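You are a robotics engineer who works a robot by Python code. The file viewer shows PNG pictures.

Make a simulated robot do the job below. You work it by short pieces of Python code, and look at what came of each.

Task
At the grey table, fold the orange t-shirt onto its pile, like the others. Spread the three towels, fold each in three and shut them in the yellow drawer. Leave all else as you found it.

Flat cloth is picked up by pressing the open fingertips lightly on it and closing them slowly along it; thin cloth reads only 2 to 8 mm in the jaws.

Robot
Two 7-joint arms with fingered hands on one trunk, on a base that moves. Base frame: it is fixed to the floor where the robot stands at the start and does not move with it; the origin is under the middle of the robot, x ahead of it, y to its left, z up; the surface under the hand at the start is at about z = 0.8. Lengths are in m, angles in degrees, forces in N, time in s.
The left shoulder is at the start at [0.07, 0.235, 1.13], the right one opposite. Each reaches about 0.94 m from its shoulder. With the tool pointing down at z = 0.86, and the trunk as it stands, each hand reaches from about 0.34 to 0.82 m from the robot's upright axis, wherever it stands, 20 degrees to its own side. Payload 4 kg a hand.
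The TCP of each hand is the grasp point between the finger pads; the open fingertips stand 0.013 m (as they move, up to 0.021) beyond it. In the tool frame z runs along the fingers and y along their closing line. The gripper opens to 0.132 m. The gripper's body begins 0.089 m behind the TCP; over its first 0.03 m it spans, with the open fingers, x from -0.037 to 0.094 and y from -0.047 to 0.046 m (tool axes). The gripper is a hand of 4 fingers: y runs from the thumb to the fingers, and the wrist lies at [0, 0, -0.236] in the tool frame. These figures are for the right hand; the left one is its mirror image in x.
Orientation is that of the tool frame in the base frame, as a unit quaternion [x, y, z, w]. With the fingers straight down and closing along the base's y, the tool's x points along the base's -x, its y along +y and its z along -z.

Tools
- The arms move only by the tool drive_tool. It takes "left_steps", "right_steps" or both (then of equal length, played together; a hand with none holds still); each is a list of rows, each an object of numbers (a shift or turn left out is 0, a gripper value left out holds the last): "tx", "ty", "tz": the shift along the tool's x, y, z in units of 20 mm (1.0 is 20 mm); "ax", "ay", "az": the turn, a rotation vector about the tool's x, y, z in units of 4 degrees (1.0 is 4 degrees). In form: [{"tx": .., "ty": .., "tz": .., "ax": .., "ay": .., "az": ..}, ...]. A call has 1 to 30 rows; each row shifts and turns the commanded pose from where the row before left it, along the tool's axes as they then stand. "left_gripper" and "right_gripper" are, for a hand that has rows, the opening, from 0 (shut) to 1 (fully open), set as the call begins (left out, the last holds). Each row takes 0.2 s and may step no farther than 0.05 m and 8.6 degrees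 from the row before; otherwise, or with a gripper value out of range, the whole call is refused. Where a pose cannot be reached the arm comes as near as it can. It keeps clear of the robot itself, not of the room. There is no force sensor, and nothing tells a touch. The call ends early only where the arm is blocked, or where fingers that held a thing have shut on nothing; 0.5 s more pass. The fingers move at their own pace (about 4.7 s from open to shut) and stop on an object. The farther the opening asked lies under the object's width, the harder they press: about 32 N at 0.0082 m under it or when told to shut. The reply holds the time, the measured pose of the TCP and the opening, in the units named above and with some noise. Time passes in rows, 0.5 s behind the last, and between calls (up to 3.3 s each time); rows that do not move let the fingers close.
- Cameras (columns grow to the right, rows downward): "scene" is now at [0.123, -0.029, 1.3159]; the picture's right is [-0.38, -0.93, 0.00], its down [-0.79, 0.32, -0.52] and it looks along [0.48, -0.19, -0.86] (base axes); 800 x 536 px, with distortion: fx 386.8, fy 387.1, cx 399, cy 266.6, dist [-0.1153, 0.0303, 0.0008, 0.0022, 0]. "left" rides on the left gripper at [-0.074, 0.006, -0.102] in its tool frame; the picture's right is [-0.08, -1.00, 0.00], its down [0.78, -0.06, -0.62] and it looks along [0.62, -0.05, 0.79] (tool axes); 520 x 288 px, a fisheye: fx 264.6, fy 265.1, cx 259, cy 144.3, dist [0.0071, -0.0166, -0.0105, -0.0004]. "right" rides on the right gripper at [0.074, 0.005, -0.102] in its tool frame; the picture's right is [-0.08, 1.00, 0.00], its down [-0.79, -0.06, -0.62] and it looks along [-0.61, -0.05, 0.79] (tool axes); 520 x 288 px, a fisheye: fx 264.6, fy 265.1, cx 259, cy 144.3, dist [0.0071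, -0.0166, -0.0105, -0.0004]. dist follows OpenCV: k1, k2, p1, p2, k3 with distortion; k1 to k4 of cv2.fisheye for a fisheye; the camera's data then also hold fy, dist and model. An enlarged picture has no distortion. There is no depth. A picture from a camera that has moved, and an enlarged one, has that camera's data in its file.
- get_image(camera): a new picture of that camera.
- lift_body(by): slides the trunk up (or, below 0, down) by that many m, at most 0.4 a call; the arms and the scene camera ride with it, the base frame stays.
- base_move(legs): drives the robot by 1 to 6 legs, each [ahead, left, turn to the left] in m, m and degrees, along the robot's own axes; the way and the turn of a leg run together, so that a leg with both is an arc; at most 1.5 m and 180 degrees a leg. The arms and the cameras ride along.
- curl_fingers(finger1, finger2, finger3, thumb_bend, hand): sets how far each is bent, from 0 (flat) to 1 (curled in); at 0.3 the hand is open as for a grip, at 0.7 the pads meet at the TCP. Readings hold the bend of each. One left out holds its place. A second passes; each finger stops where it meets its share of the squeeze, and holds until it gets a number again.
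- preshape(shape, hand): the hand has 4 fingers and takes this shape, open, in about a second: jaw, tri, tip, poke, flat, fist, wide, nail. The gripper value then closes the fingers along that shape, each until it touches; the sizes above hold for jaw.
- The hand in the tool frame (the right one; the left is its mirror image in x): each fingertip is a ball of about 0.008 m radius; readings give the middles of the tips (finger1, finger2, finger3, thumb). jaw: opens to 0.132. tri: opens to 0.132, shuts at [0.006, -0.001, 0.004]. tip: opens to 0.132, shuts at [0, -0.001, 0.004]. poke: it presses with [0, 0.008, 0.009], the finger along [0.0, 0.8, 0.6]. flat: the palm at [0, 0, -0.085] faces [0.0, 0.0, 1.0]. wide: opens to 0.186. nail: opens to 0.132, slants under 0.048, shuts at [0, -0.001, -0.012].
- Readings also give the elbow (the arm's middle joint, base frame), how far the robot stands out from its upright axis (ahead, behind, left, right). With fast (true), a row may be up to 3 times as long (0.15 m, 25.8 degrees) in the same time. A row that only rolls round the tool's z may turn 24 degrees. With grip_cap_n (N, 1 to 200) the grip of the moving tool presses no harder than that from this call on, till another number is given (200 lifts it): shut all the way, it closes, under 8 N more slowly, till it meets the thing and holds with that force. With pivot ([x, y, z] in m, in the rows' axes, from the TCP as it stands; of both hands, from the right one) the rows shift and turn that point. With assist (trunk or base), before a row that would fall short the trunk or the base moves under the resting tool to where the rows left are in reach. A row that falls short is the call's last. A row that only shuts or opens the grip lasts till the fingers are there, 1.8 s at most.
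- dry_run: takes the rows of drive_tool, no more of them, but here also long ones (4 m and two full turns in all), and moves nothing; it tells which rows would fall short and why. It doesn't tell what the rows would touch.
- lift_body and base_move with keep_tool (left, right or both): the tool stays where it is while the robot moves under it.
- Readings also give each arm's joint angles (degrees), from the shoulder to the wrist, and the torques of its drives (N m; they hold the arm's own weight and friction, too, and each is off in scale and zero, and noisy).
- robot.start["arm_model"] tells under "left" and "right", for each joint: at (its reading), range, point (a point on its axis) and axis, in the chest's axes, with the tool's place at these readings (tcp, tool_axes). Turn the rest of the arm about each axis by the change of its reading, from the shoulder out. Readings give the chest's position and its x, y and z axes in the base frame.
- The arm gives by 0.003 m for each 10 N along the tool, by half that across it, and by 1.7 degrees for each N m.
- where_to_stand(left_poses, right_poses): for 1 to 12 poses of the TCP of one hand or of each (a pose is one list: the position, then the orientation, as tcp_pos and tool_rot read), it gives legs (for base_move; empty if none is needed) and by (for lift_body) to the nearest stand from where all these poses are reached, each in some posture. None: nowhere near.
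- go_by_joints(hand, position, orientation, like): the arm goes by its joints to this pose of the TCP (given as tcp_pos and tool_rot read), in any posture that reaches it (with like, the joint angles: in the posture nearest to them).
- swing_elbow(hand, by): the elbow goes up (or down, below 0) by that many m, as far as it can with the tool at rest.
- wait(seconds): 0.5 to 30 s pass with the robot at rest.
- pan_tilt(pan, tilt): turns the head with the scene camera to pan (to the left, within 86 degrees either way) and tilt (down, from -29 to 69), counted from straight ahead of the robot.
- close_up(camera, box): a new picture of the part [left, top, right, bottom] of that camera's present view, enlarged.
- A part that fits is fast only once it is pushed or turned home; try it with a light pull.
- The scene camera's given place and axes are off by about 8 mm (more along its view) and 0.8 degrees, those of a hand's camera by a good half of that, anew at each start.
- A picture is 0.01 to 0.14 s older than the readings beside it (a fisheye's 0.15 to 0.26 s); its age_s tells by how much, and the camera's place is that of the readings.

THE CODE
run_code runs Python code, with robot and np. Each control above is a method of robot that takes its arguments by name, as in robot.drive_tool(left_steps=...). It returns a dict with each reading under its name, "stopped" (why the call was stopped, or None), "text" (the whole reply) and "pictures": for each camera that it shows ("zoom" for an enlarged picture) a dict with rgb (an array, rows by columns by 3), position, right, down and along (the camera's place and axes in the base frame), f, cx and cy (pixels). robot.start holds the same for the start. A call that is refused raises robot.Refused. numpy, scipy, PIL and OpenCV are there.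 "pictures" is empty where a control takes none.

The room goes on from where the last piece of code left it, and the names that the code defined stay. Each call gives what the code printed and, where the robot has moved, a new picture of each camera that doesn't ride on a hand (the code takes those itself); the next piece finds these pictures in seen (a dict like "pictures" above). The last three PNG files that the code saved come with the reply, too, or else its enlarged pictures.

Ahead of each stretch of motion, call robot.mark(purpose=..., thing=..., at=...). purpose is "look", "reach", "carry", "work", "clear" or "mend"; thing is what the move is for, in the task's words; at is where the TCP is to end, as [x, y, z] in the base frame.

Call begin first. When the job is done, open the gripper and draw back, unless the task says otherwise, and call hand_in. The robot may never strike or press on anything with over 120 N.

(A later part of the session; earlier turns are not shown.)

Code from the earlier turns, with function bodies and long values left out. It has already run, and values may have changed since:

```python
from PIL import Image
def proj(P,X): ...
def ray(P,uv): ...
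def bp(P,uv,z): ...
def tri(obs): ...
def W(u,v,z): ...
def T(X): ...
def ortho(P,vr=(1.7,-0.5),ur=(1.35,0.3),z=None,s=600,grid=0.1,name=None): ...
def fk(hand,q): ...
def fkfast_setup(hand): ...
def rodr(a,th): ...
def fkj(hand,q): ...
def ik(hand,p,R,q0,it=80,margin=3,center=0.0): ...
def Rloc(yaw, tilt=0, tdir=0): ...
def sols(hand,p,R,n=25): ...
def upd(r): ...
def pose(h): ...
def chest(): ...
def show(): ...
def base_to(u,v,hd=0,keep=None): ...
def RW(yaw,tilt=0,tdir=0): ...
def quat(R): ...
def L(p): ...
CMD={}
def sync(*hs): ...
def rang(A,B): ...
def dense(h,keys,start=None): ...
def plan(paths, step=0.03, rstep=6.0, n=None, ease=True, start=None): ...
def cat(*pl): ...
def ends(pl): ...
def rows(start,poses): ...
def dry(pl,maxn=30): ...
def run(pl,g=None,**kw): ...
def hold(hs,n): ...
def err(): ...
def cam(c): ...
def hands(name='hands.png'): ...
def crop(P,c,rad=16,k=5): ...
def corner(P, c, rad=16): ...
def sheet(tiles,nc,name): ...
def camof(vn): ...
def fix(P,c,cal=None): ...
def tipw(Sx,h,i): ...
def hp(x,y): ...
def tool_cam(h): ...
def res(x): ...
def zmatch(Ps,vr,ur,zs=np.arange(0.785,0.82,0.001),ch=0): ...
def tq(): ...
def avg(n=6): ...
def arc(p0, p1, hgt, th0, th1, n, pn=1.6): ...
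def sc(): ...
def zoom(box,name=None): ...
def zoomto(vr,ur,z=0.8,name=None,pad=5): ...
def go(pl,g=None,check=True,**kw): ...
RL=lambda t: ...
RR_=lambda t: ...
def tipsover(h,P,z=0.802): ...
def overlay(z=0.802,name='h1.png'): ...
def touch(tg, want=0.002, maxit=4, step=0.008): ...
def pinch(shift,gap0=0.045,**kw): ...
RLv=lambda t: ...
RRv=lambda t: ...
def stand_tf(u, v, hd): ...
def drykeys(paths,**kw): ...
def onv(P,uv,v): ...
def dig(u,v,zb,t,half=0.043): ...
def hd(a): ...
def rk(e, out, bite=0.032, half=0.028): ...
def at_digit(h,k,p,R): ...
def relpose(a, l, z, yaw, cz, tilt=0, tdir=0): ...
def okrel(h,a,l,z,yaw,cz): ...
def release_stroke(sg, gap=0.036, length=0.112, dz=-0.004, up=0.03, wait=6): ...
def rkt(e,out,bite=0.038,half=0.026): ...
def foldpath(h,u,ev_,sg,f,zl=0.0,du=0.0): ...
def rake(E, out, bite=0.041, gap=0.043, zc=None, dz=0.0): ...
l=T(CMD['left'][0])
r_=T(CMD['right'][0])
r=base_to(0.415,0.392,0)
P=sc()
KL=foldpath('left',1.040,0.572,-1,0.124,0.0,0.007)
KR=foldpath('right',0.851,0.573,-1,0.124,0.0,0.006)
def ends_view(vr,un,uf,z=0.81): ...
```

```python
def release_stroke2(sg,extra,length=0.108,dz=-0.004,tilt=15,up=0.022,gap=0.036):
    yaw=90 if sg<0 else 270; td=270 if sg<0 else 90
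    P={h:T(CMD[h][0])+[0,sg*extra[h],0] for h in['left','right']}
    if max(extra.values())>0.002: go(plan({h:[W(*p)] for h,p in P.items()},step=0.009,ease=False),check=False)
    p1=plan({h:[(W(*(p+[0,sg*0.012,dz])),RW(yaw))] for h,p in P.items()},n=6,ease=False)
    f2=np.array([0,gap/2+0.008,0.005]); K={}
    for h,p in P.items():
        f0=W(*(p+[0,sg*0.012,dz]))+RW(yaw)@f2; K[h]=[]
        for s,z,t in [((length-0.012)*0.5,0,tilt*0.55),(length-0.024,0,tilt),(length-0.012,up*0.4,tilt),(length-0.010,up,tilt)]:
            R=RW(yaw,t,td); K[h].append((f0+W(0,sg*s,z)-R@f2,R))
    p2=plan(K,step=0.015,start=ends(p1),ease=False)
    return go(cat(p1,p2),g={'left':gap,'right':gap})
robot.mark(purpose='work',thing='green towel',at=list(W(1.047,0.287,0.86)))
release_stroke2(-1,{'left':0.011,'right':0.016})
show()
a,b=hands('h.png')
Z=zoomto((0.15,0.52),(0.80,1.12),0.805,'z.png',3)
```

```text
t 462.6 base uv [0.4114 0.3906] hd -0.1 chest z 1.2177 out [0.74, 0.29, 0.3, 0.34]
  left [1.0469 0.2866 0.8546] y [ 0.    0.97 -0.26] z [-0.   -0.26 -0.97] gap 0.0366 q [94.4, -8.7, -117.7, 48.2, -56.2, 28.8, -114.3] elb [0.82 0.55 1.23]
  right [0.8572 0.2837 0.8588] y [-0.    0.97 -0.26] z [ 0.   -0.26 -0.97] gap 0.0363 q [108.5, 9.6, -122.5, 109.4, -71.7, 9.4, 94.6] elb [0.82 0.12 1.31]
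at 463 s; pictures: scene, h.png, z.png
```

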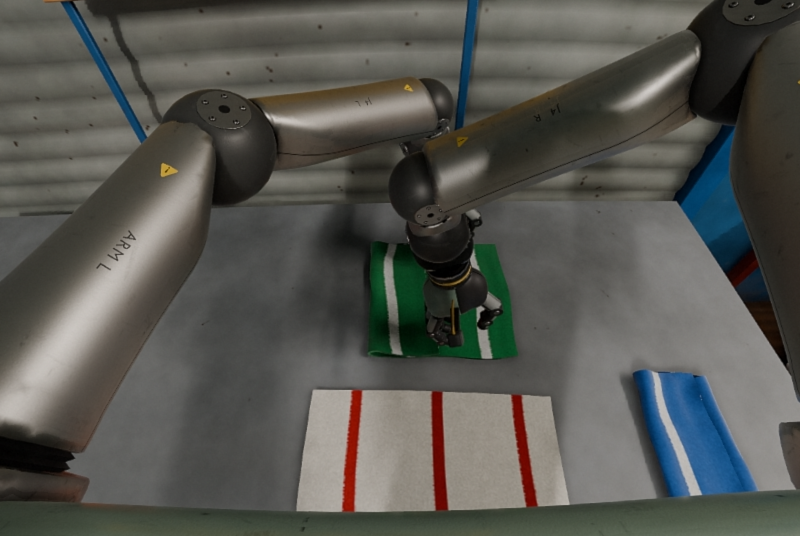

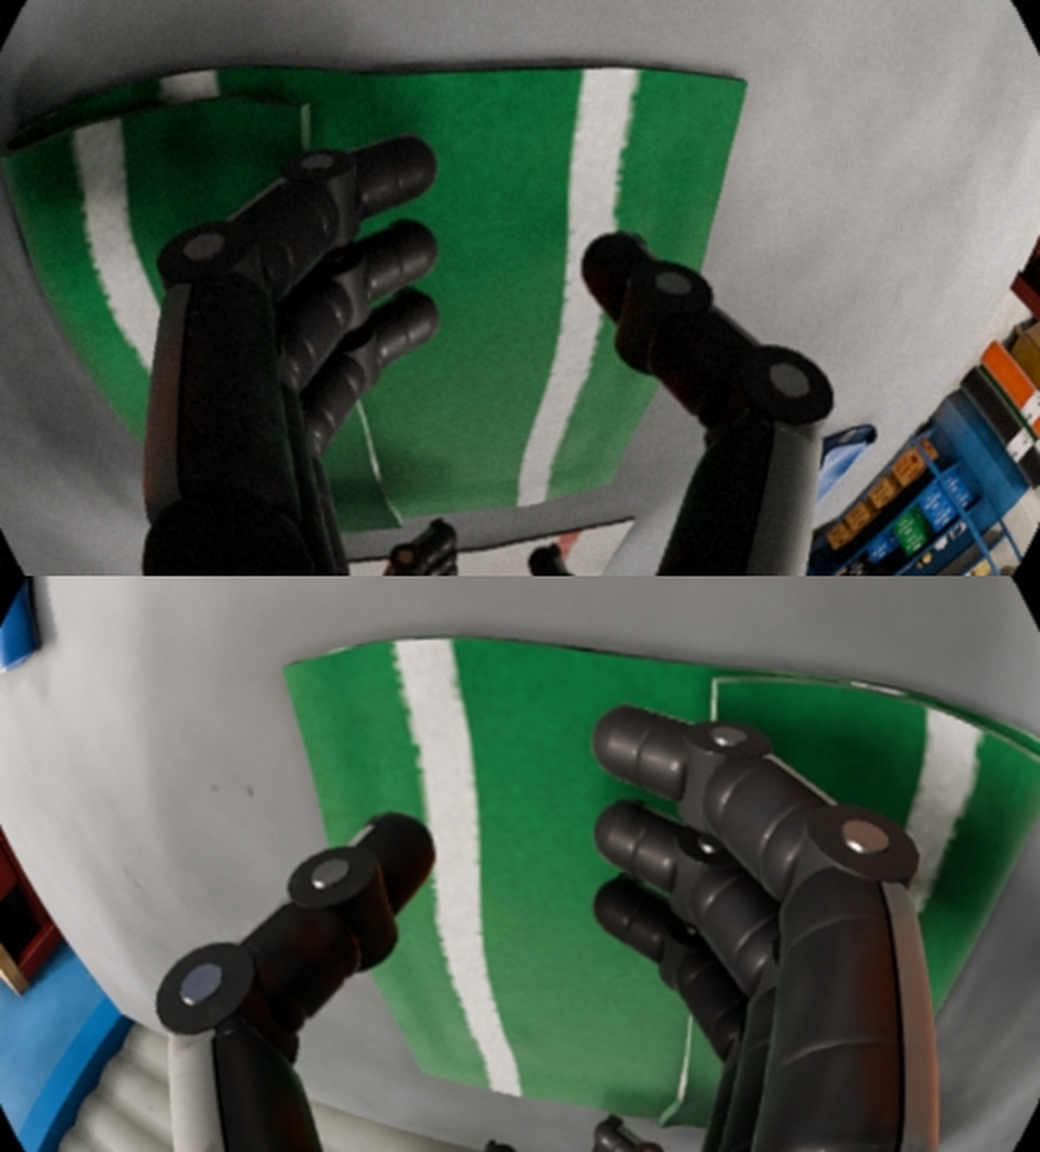

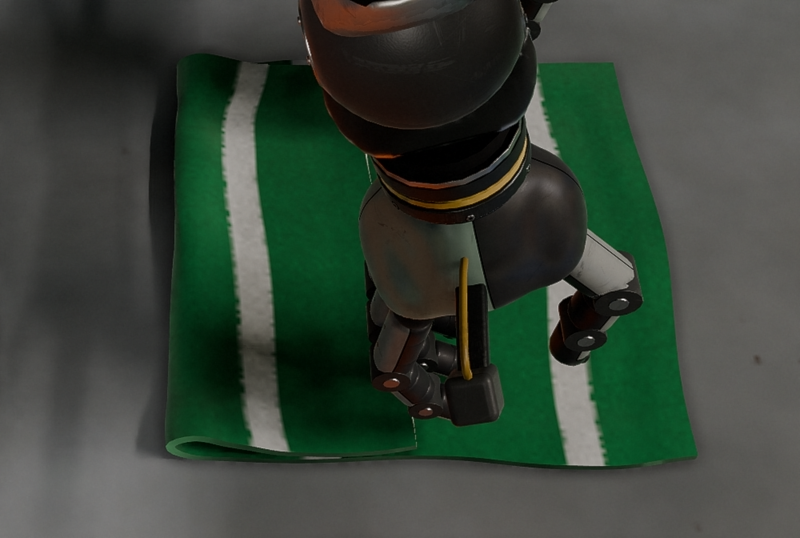

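```python
for nm,p,z in [('fold near',(166,445),0.81),('fold far',(178,62),0.81),('edge near',(416,448),0.809),('edge mid',(366,290),0.809),('edge far',(367,160),0.809),('NR',(696,457),0.804),('R',(672,300),0.804),('R2',(661,205),0.804),('FR',(612,63),0.804)]:
    print(nm,T(bp(Z,[p],z)[0]))
def swap_keys(to_yaw,En,Ef,z=0.87):
    # hands change near/far and roll through 180 to to_yaw; En/Ef: TCP (u,v) of the near and far hand at the end
    l=T(CMD['left'][0]); r_=T(CMD['right'][0]); near,far=('left','right') if to_yaw==270 else ('right','left')
    end={near:np.r_[En,z],far:np.r_[Ef,z]}; y0=360-to_yaw; K={}
    for h,p0,side in [('left',l,1),('right',r_,-1)]:
        p1=end[h]; K[h]=[]
        for f,off,dzz in [(0.12,0.075,0.02),(0.5,0.135,0.03),(0.88,0.075,0.02)]:
            p=p0+(p1-p0)*f; p[1]+=side*off; p[2]+=dzz; fy={0.12:0.22,0.5:0.5,0.88:0.78}[f]
            K[h].append((W(*p),RW(y0+(to_yaw-y0)*fy)))
        K[h].append((W(*p1),RW(to_yaw)))
    return K
K=swap_keys(270,(0.862,0.197),(1.052,0.195))
print(drykeys(K,step=0.035,rstep=8.2))
print(drykeys({'left':[k for k in K['left']]+[(W(0.862,0.195,0.81),RW(270))]},step=0.035,rstep=8.2))
```

```text
fold near [0.8355 0.4475 0.81  ]
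fold far [1.0864 0.45   0.81  ]
edge near [0.8323 0.3255 0.809 ]
edge mid [0.9232 0.345  0.809 ]
edge far [1.0101 0.3398 0.809 ]
NR [0.8276 0.1887 0.804 ]
R [0.9171 0.183  0.804 ]
R2 [0.9789 0.1772 0.804 ]
FR [1.0853 0.1868 0.804 ]
every row is in reach
left hand would fall short: row 14, 15, 16, 17, 18, 19, 20, 21, 22, 23, 24, 25, 26 (row 14: the arm would meet the other arm; short by 0.006 m and 3.0 degrees; no clear posture reaches the last pose from here; it does with the base -0.141 m ahead and -0.141 to the left; it does with the tool turned by [-10.0, -28.0, 0.0] degrees about the base axes; with assist the robot looks for a place from which the rows are in reach)
at 463 s; pictures: scene
```

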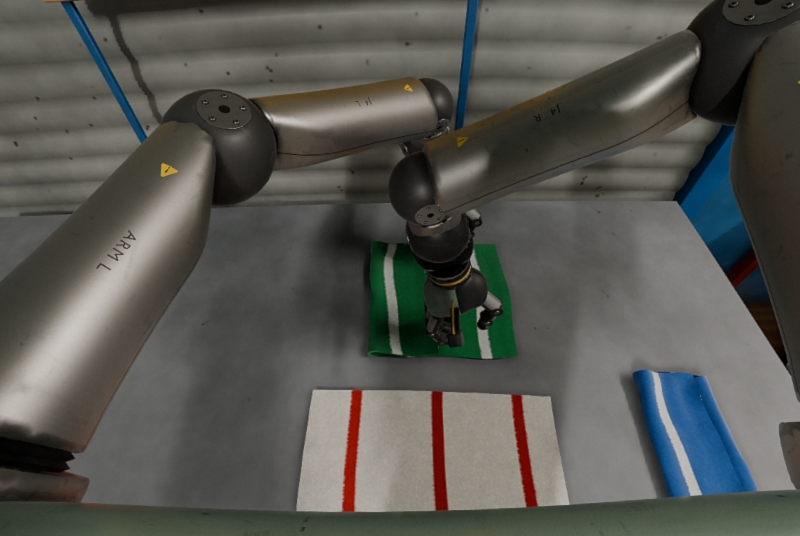

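```python
K2={h:K[h]+[(W(u,0.194,0.81),RW(270))] for h,u in [('left',0.862),('right',1.052)]}
t=drykeys(K2,step=0.035,rstep=8.2); print(t)
if 'every row' in t:
    robot.mark(purpose='reach',thing='green towel',at=list(W(0.862,0.196,0.812)))
    go(plan(K,step=0.035,rstep=8.2),g={'left':0.043,'right':0.043}); show()
    Ps=ends_view((0.36,0.14),0.828,1.087,0.804)
```

```text
every row is in reach
t 468.8 base uv [0.4113 0.3907] hd -0.1 chest z 1.218 out [0.74, 0.29, 0.31, 0.42]
  left [0.8617 0.1964 0.8687] y [-0.   -1.   -0.01] z [-0.    0.01 -1.  ] gap 0.0431 q [99.5, -22.9, -109.6, 67.7, -71.7, 16.7, 91.7] elb [0.79 0.46 1.26]
  right [1.0526 0.1942 0.8689] y [ 0. -1. -0.] z [-0.  0. -1.] gap 0.0425 q [103.7, 20.4, -124.9, 71.2, -64.9, 21.3, -128.5] elb [0.81 0.06 1.28]
at 469 s; pictures: scene, h.png, o1.png
```

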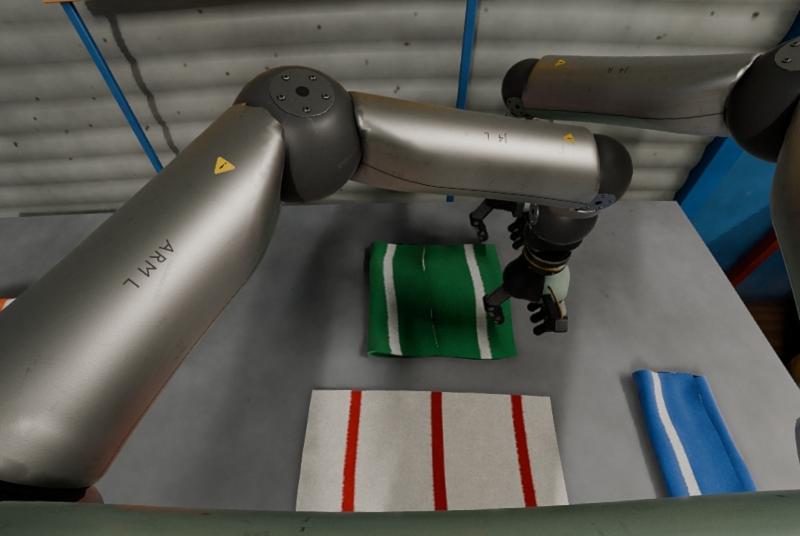

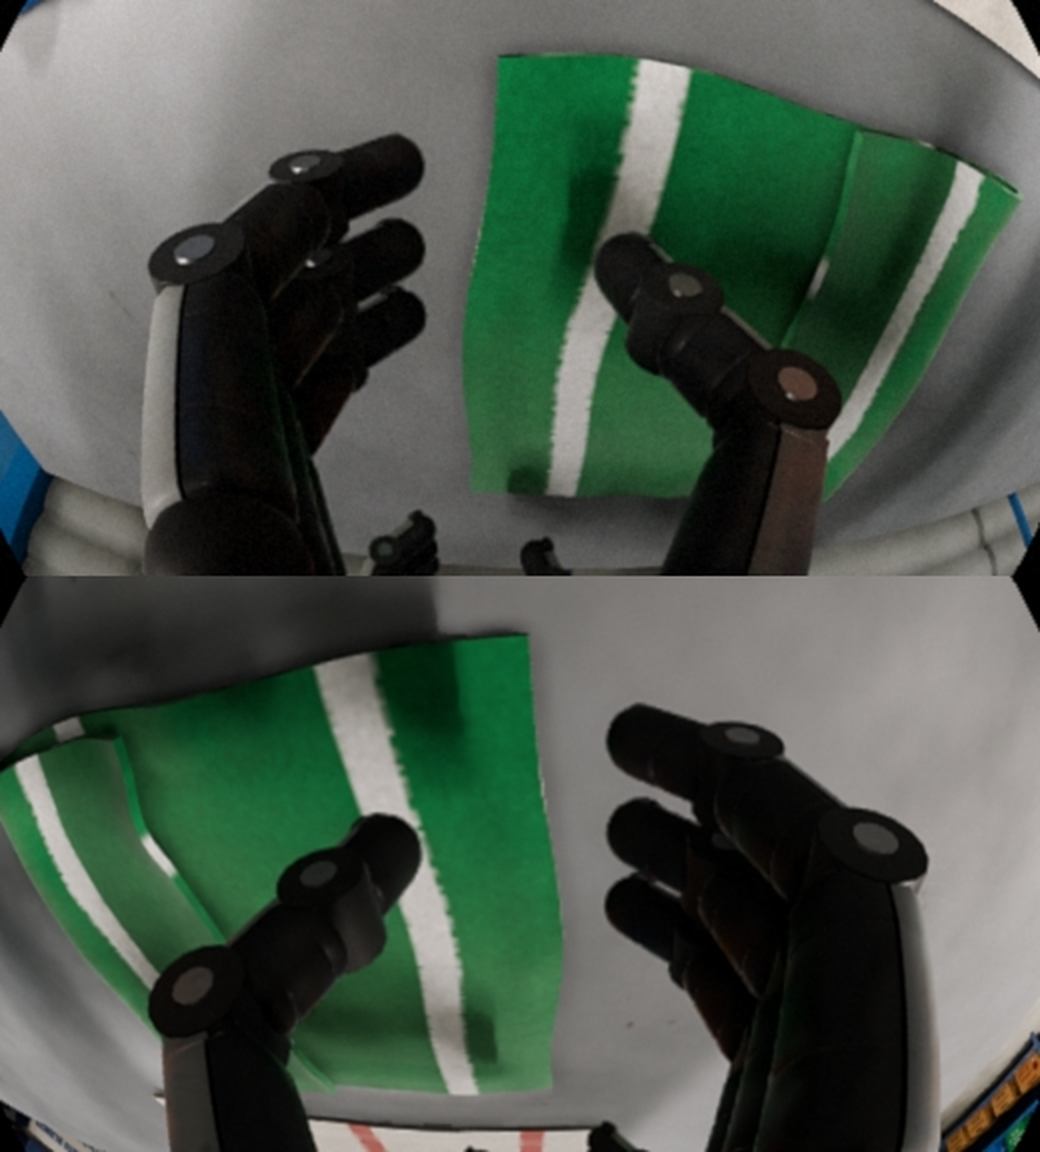

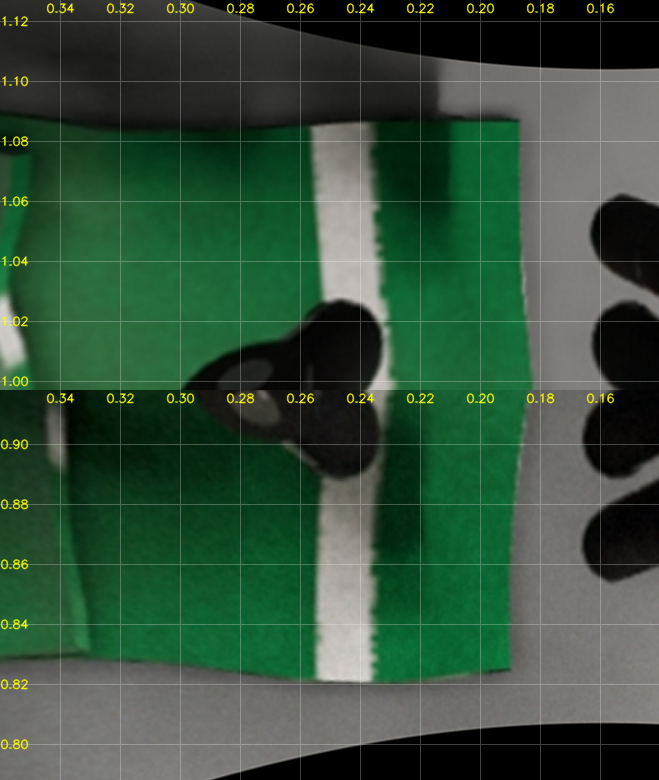

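```python
rake({'left':(0.86,0.1895),'right':(1.052,0.1865)},{'left':270,'right':271})
a,b=hands('h.png')
```

```text
give {'left': (np.float64(2.2), np.float64(0.8117)), 'right': (np.float64(2.9), np.float64(0.8174))}
  err left [0.6 0.6 2.6] 0.5 gap 0.0025 tips [[-0.0232, -0.0018, 0.0029], [0.0001, 0.005, 0.0061], [0.0223, 0.0009, 0.0052], [0.0006, -0.0147, 0.003]]
  err right [0.9 0.3 2.8] 0.4 gap 0.0034 tips [[0.0232, -0.0026, 0.0014], [0.0001, 0.0054, 0.0048], [-0.0237, -0.0031, 0.003], [0.0007, -0.0161, 0.0024]]
at 474 s; pictures: scene, h.png
```

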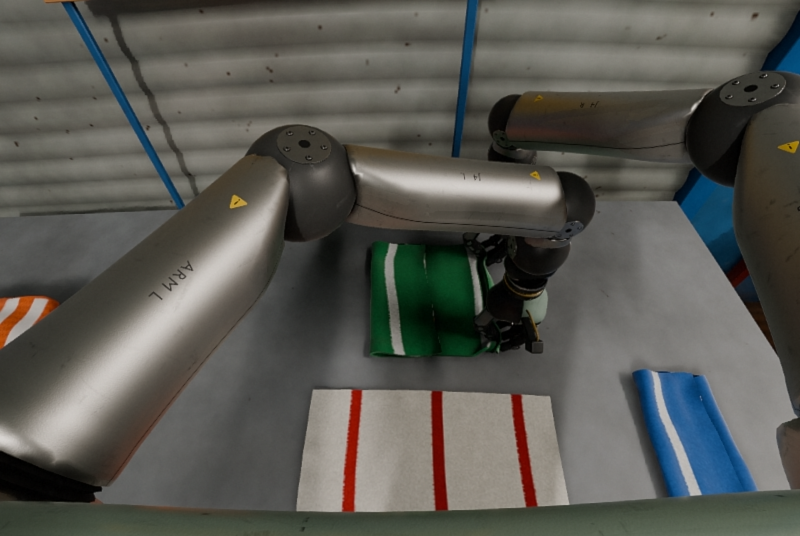

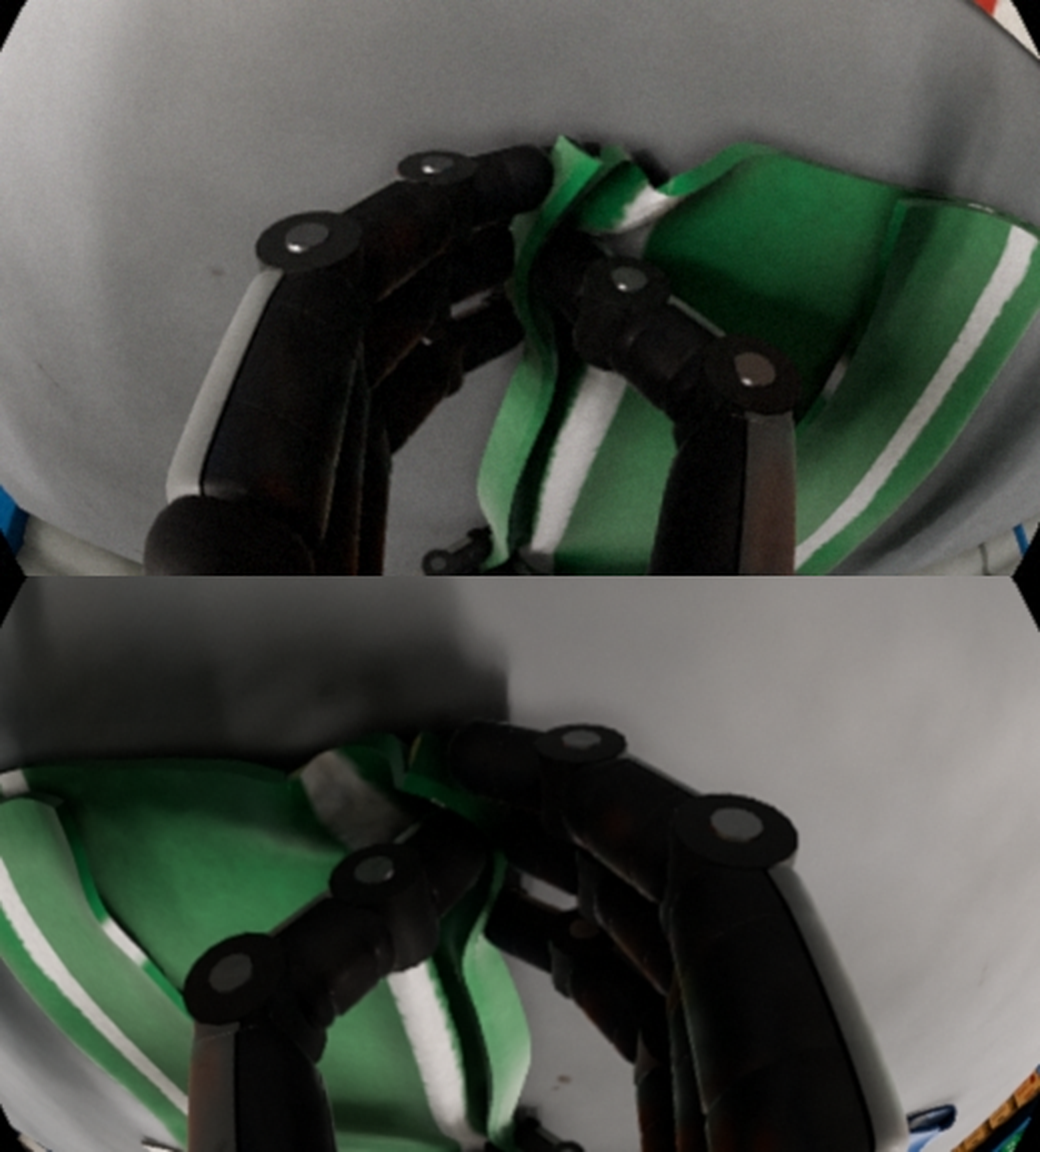

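```python
KL=foldpath('left',0.86,0.188,1,0.125,0.004,0.0); KR=foldpath('right',1.052,0.185,1,0.125,0.004,0.0)
robot.mark(purpose='work',thing='green towel',at=list(KL[-1]))
go(plan({'left':KL,'right':KR},step=0.017))
err()
Ps=ends_view((0.48,0.26),0.828,1.087)
```

```text
err left [ 0.5 -0.2 -0. ] 0.3 gap 0.0028 tips [[-0.0232, -0.0018, 0.0029], [0.0001, 0.005, 0.0061], [0.0228, -0.0017, 0.0044], [0.0006, -0.0147, 0.003]]
  err right [-0.1  0.1 -1.5] 0.4 gap 0.0022 tips [[0.0226, -0.0053, 0.0026], [0.0004, 0.0048, 0.0065], [-0.0235, -0.0036, 0.0031], [-0.0004, -0.0144, 0.0016]]
at 477 s; pictures: scene, h.png, o1.png
```

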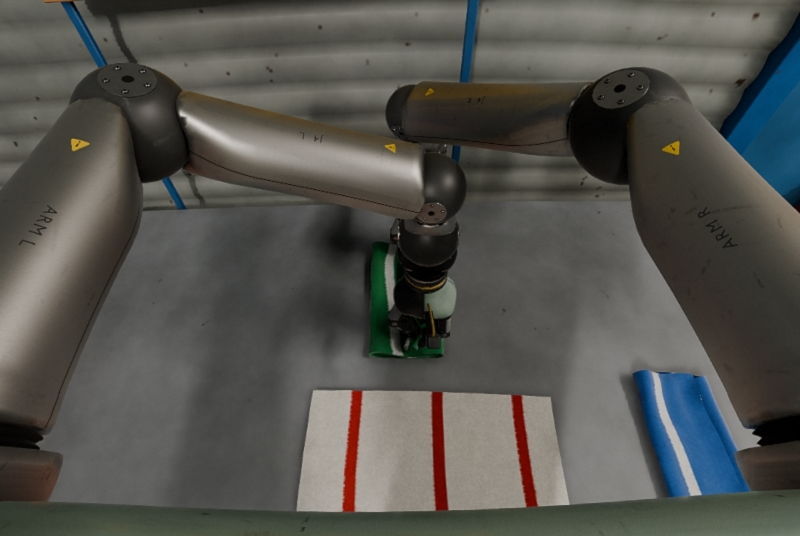

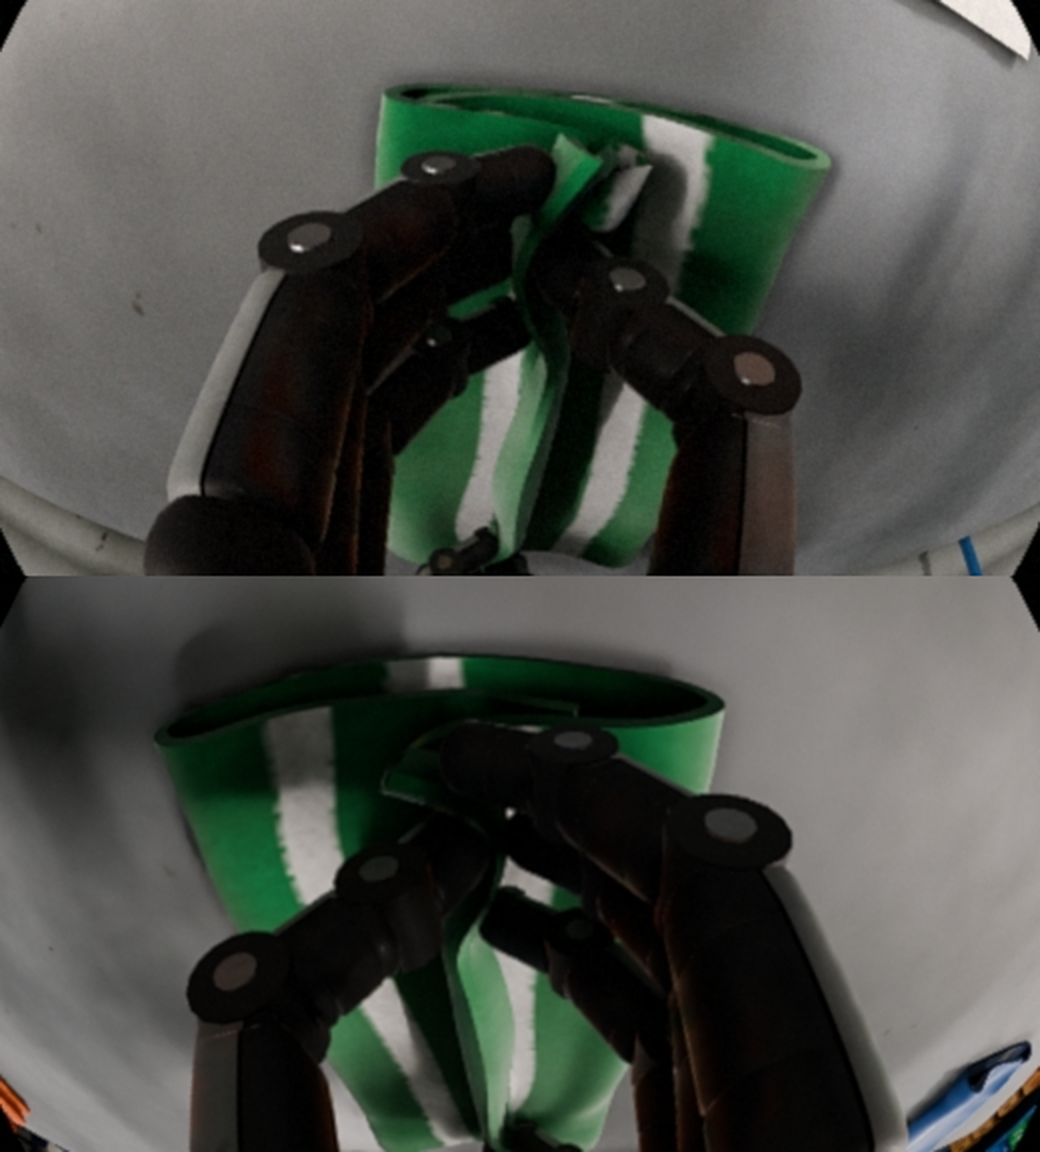

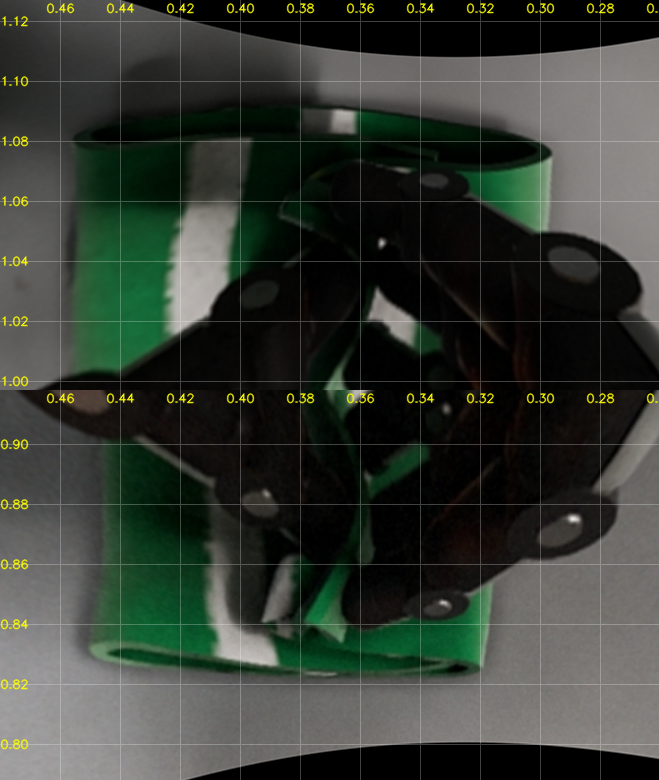

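```python
go(plan({'right':[CMD['right'][0]+W(0.002,0.03,0)]},step=0.012,ease=False),check=False)
robot.mark(purpose='work',thing='green towel',at=list(W(1.054,0.485,0.865)))
release_stroke2(+1,{'left':0.0,'right':0.0},length=0.102,dz=-0.001,tilt=20)
show()
Ps=ends_view((0.52,0.28),0.828,1.087,0.812)
Z=zoomto((0.25,0.52),(0.80,1.12),0.805,'z.png',3)
```

```text
t 481.6 base uv [0.4113 0.3907] hd -0.1 chest z 1.2185 out [0.74, 0.29, 0.3, 0.3]
  left [0.8604 0.4552 0.8632] y [-0.   -0.94 -0.35] z [ 0.    0.35 -0.94] gap 0.0372 q [110.4, -3.6, -124.8, 100.9, -71.9, 17.0, 97.3] elb [0.81 0.58 1.32]
  right [1.0527 0.4751 0.8665] y [ 0.   -0.94 -0.34] z [-0.    0.34 -0.94] gap 0.0357 q [93.6, -0.2, -111.5, 54.9, -55.6, 25.4, -117.1] elb [0.83 0.19 1.23]
at 482 s; pictures: scene, h.png, o1.png, z.png
```

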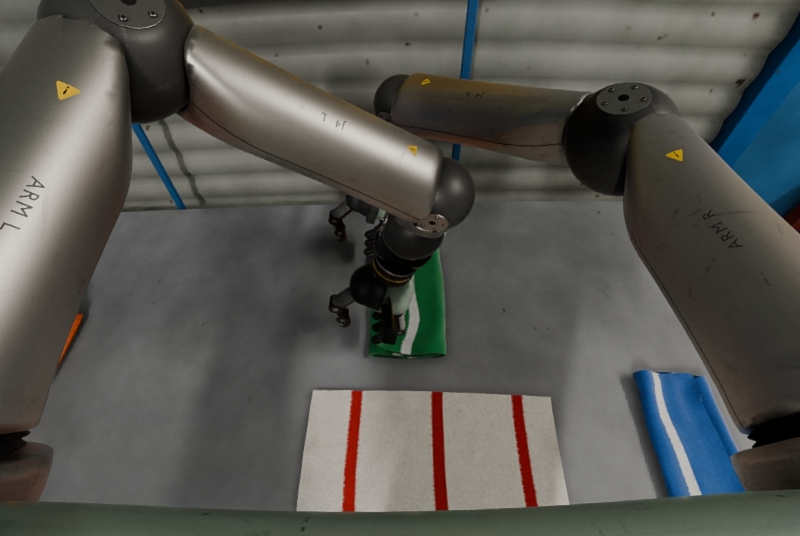

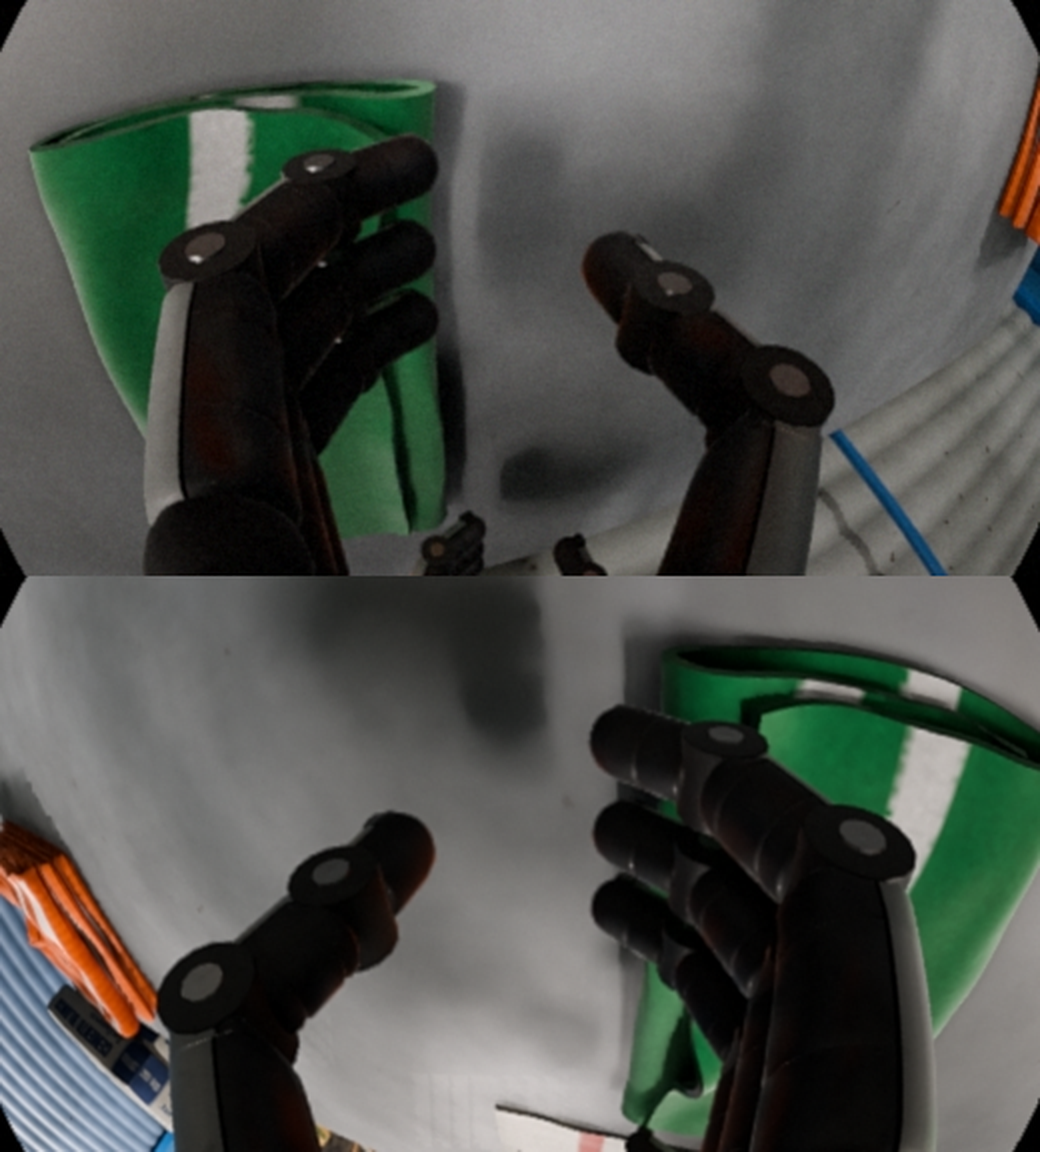

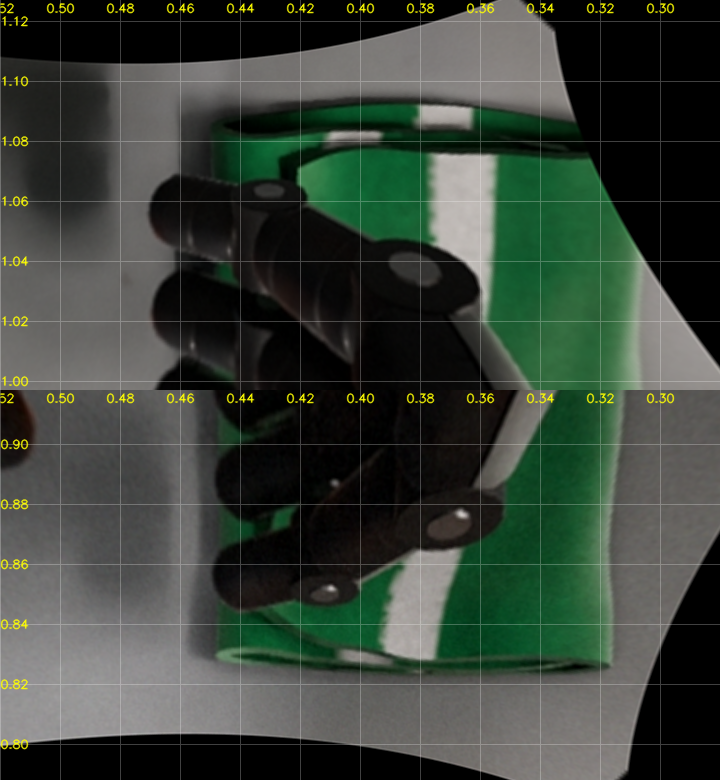

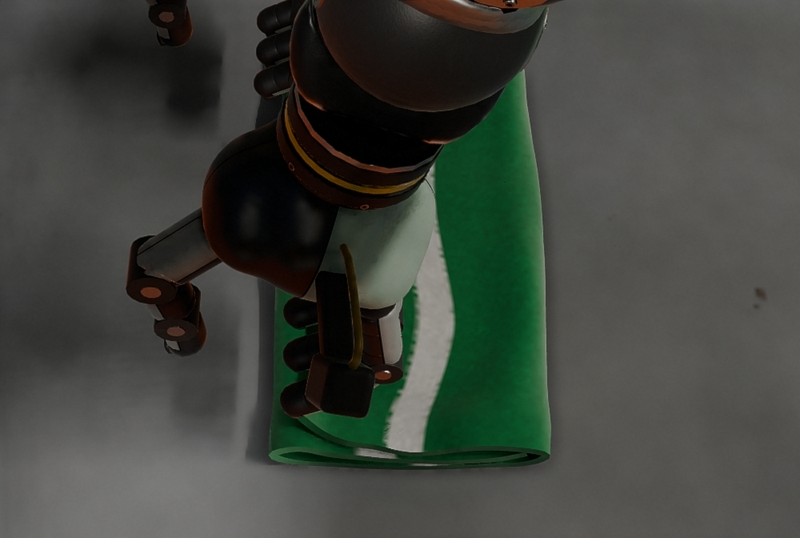

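```python
robot.mark(purpose='clear',thing='green towel',at=list(W(0.84,0.50,0.90)))
go(plan({'left':[(W(0.858,0.49,0.885),RW(270,12,90))],'right':[(W(1.03,0.44,0.90),RW(270,12,90))]},step=0.02,ease=False),g={'left':0.043,'right':0.043})
a,b=hands('h.png')
Z=zoomto((0.25,0.52),(0.80,1.12),0.805,'z.png',3)
```

```text
at 483 s; pictures: scene, h.png, z.png
```

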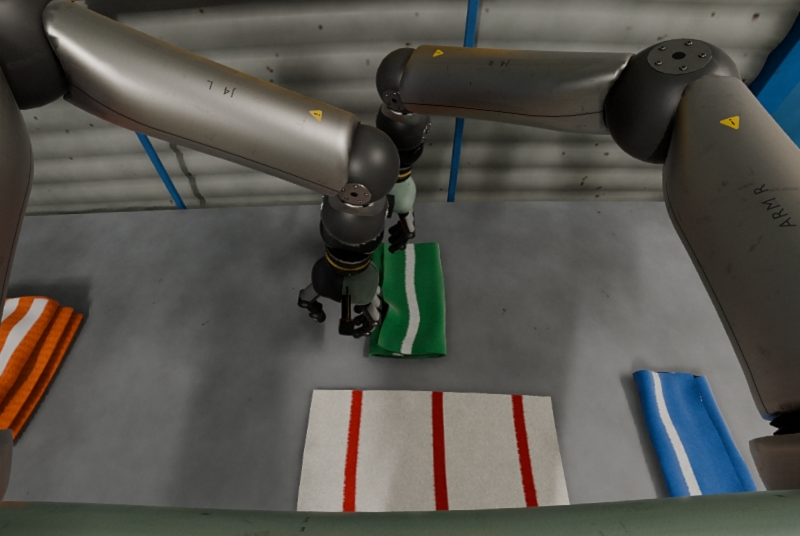

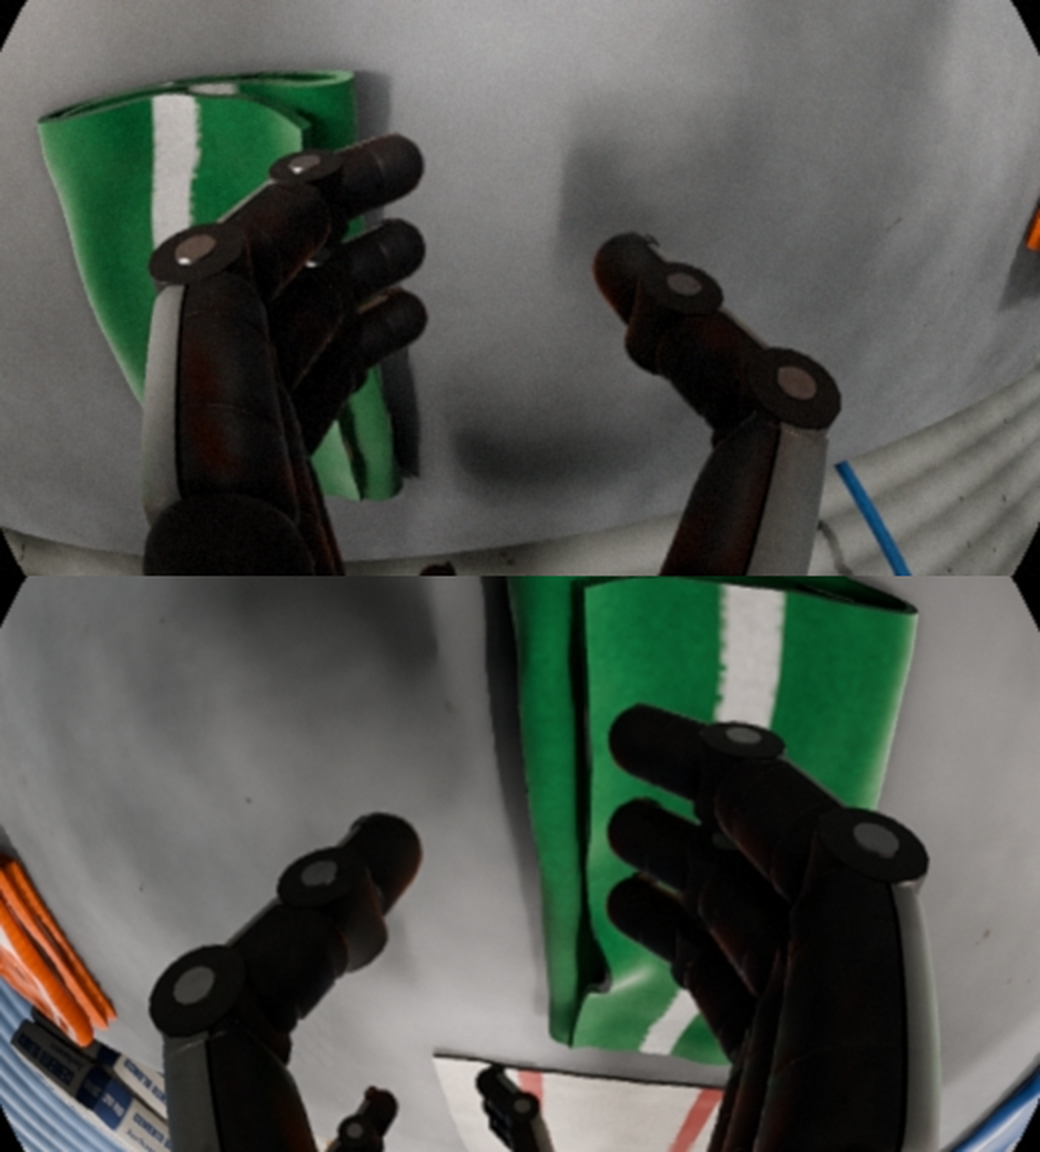

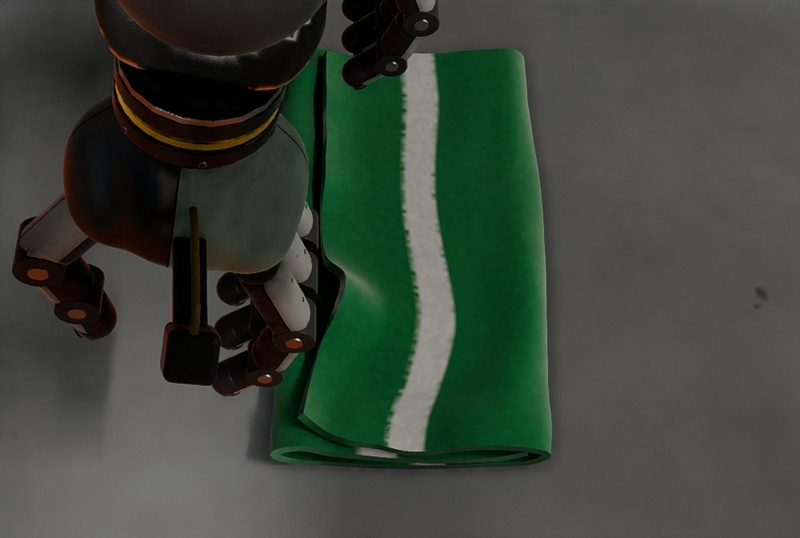

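```python
robot.mark(purpose='reach',thing='white towel',at=list(W(0.538,0.165,0.812)))
r=base_to(0.185,0.343,0); print(r['stopped']); sync('left','right')
go(plan({'left':[(W(0.56,0.22,0.88),RW(270)),(W(0.538,0.166,0.862),RW(269))],'right':[(W(0.735,0.20,0.885),RW(270)),(W(0.718,0.160,0.866),RW(268))]},step=0.04))
show()
Ps=ends_view((0.34,0.12),0.503,0.751,0.804)
P=sc(); ortho(P,(0.6,0.08),(0.82,0.46),0.804,s=1600,grid=0.05,name='o.png')
```

```text
None
t 488.0 base uv [0.1854 0.3437] hd 0.3 chest z 1.2186 out [0.64, 0.29, 0.31, 0.48]
  left [0.5379 0.1651 0.8612] y [-0.01 -1.    0.  ] z [-0. -0. -1.] gap 0.0431 q [104.5, -20.6, -110.3, 91.2, -64.2, 13.1, 111.3] elb [0.56 0.43 1.29]
  right [0.7188 0.159  0.8661] y [-0.03 -1.   -0.  ] z [ 0.01  0.   -1.  ] gap 0.0422 q [104.0, 32.6, -117.4, 99.8, -68.4, 7.9, -112.0] elb [ 0.56 -0.06  1.28]
at 488 s; pictures: scene, h.png, o1.png, o.png
```

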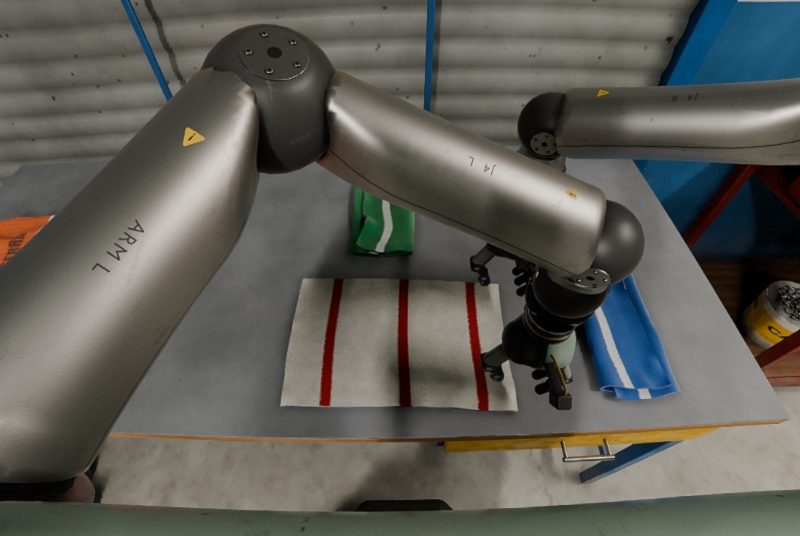

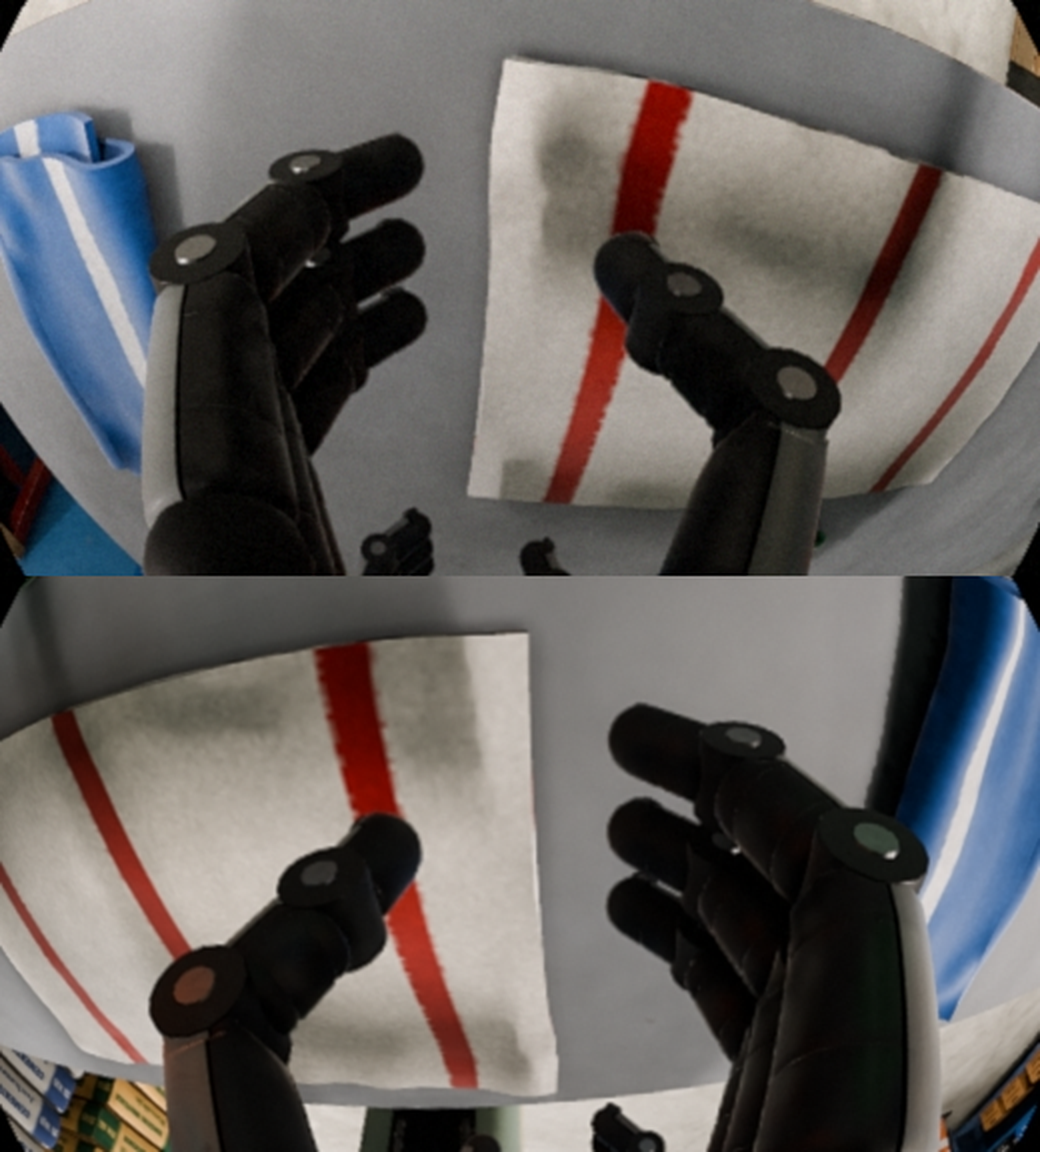

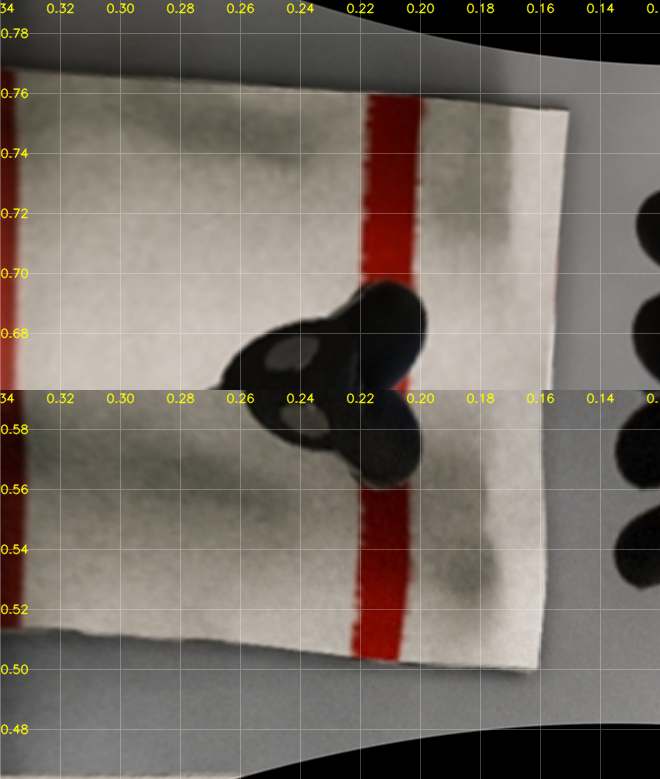

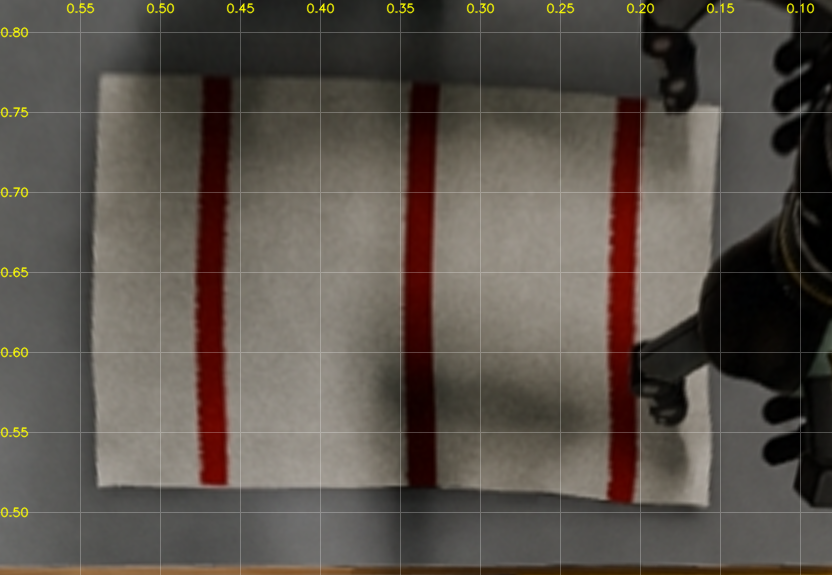

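```python
rake({'left':(0.535,0.1575),'right':(0.719,0.1525)},{'left':270,'right':267})
a,b=hands('h.png')
```

```text
give {'left': (np.float64(2.7), np.float64(0.8122)), 'right': (np.float64(3.8), np.float64(0.8183))}
  err left [-0.2 -0.4  2.3] 0.4 gap 0.0099 tips [[-0.0236, -0.0008, 0.0053], [-0.0005, -0.0002, 0.0053], [0.0229, 0.0014, 0.0041], [-0.0003, -0.0218, 0.0014]]
  err right [1.6 1.  2.8] 0.6 gap 0.0062 tips [[0.0231, -0.0033, 0.0004], [-0.0001, 0.0024, 0.0047], [-0.0226, -0.0024, 0.0028], [-0.0007, -0.0155, 0.0005]]
at 493 s; pictures: scene, h.png
```

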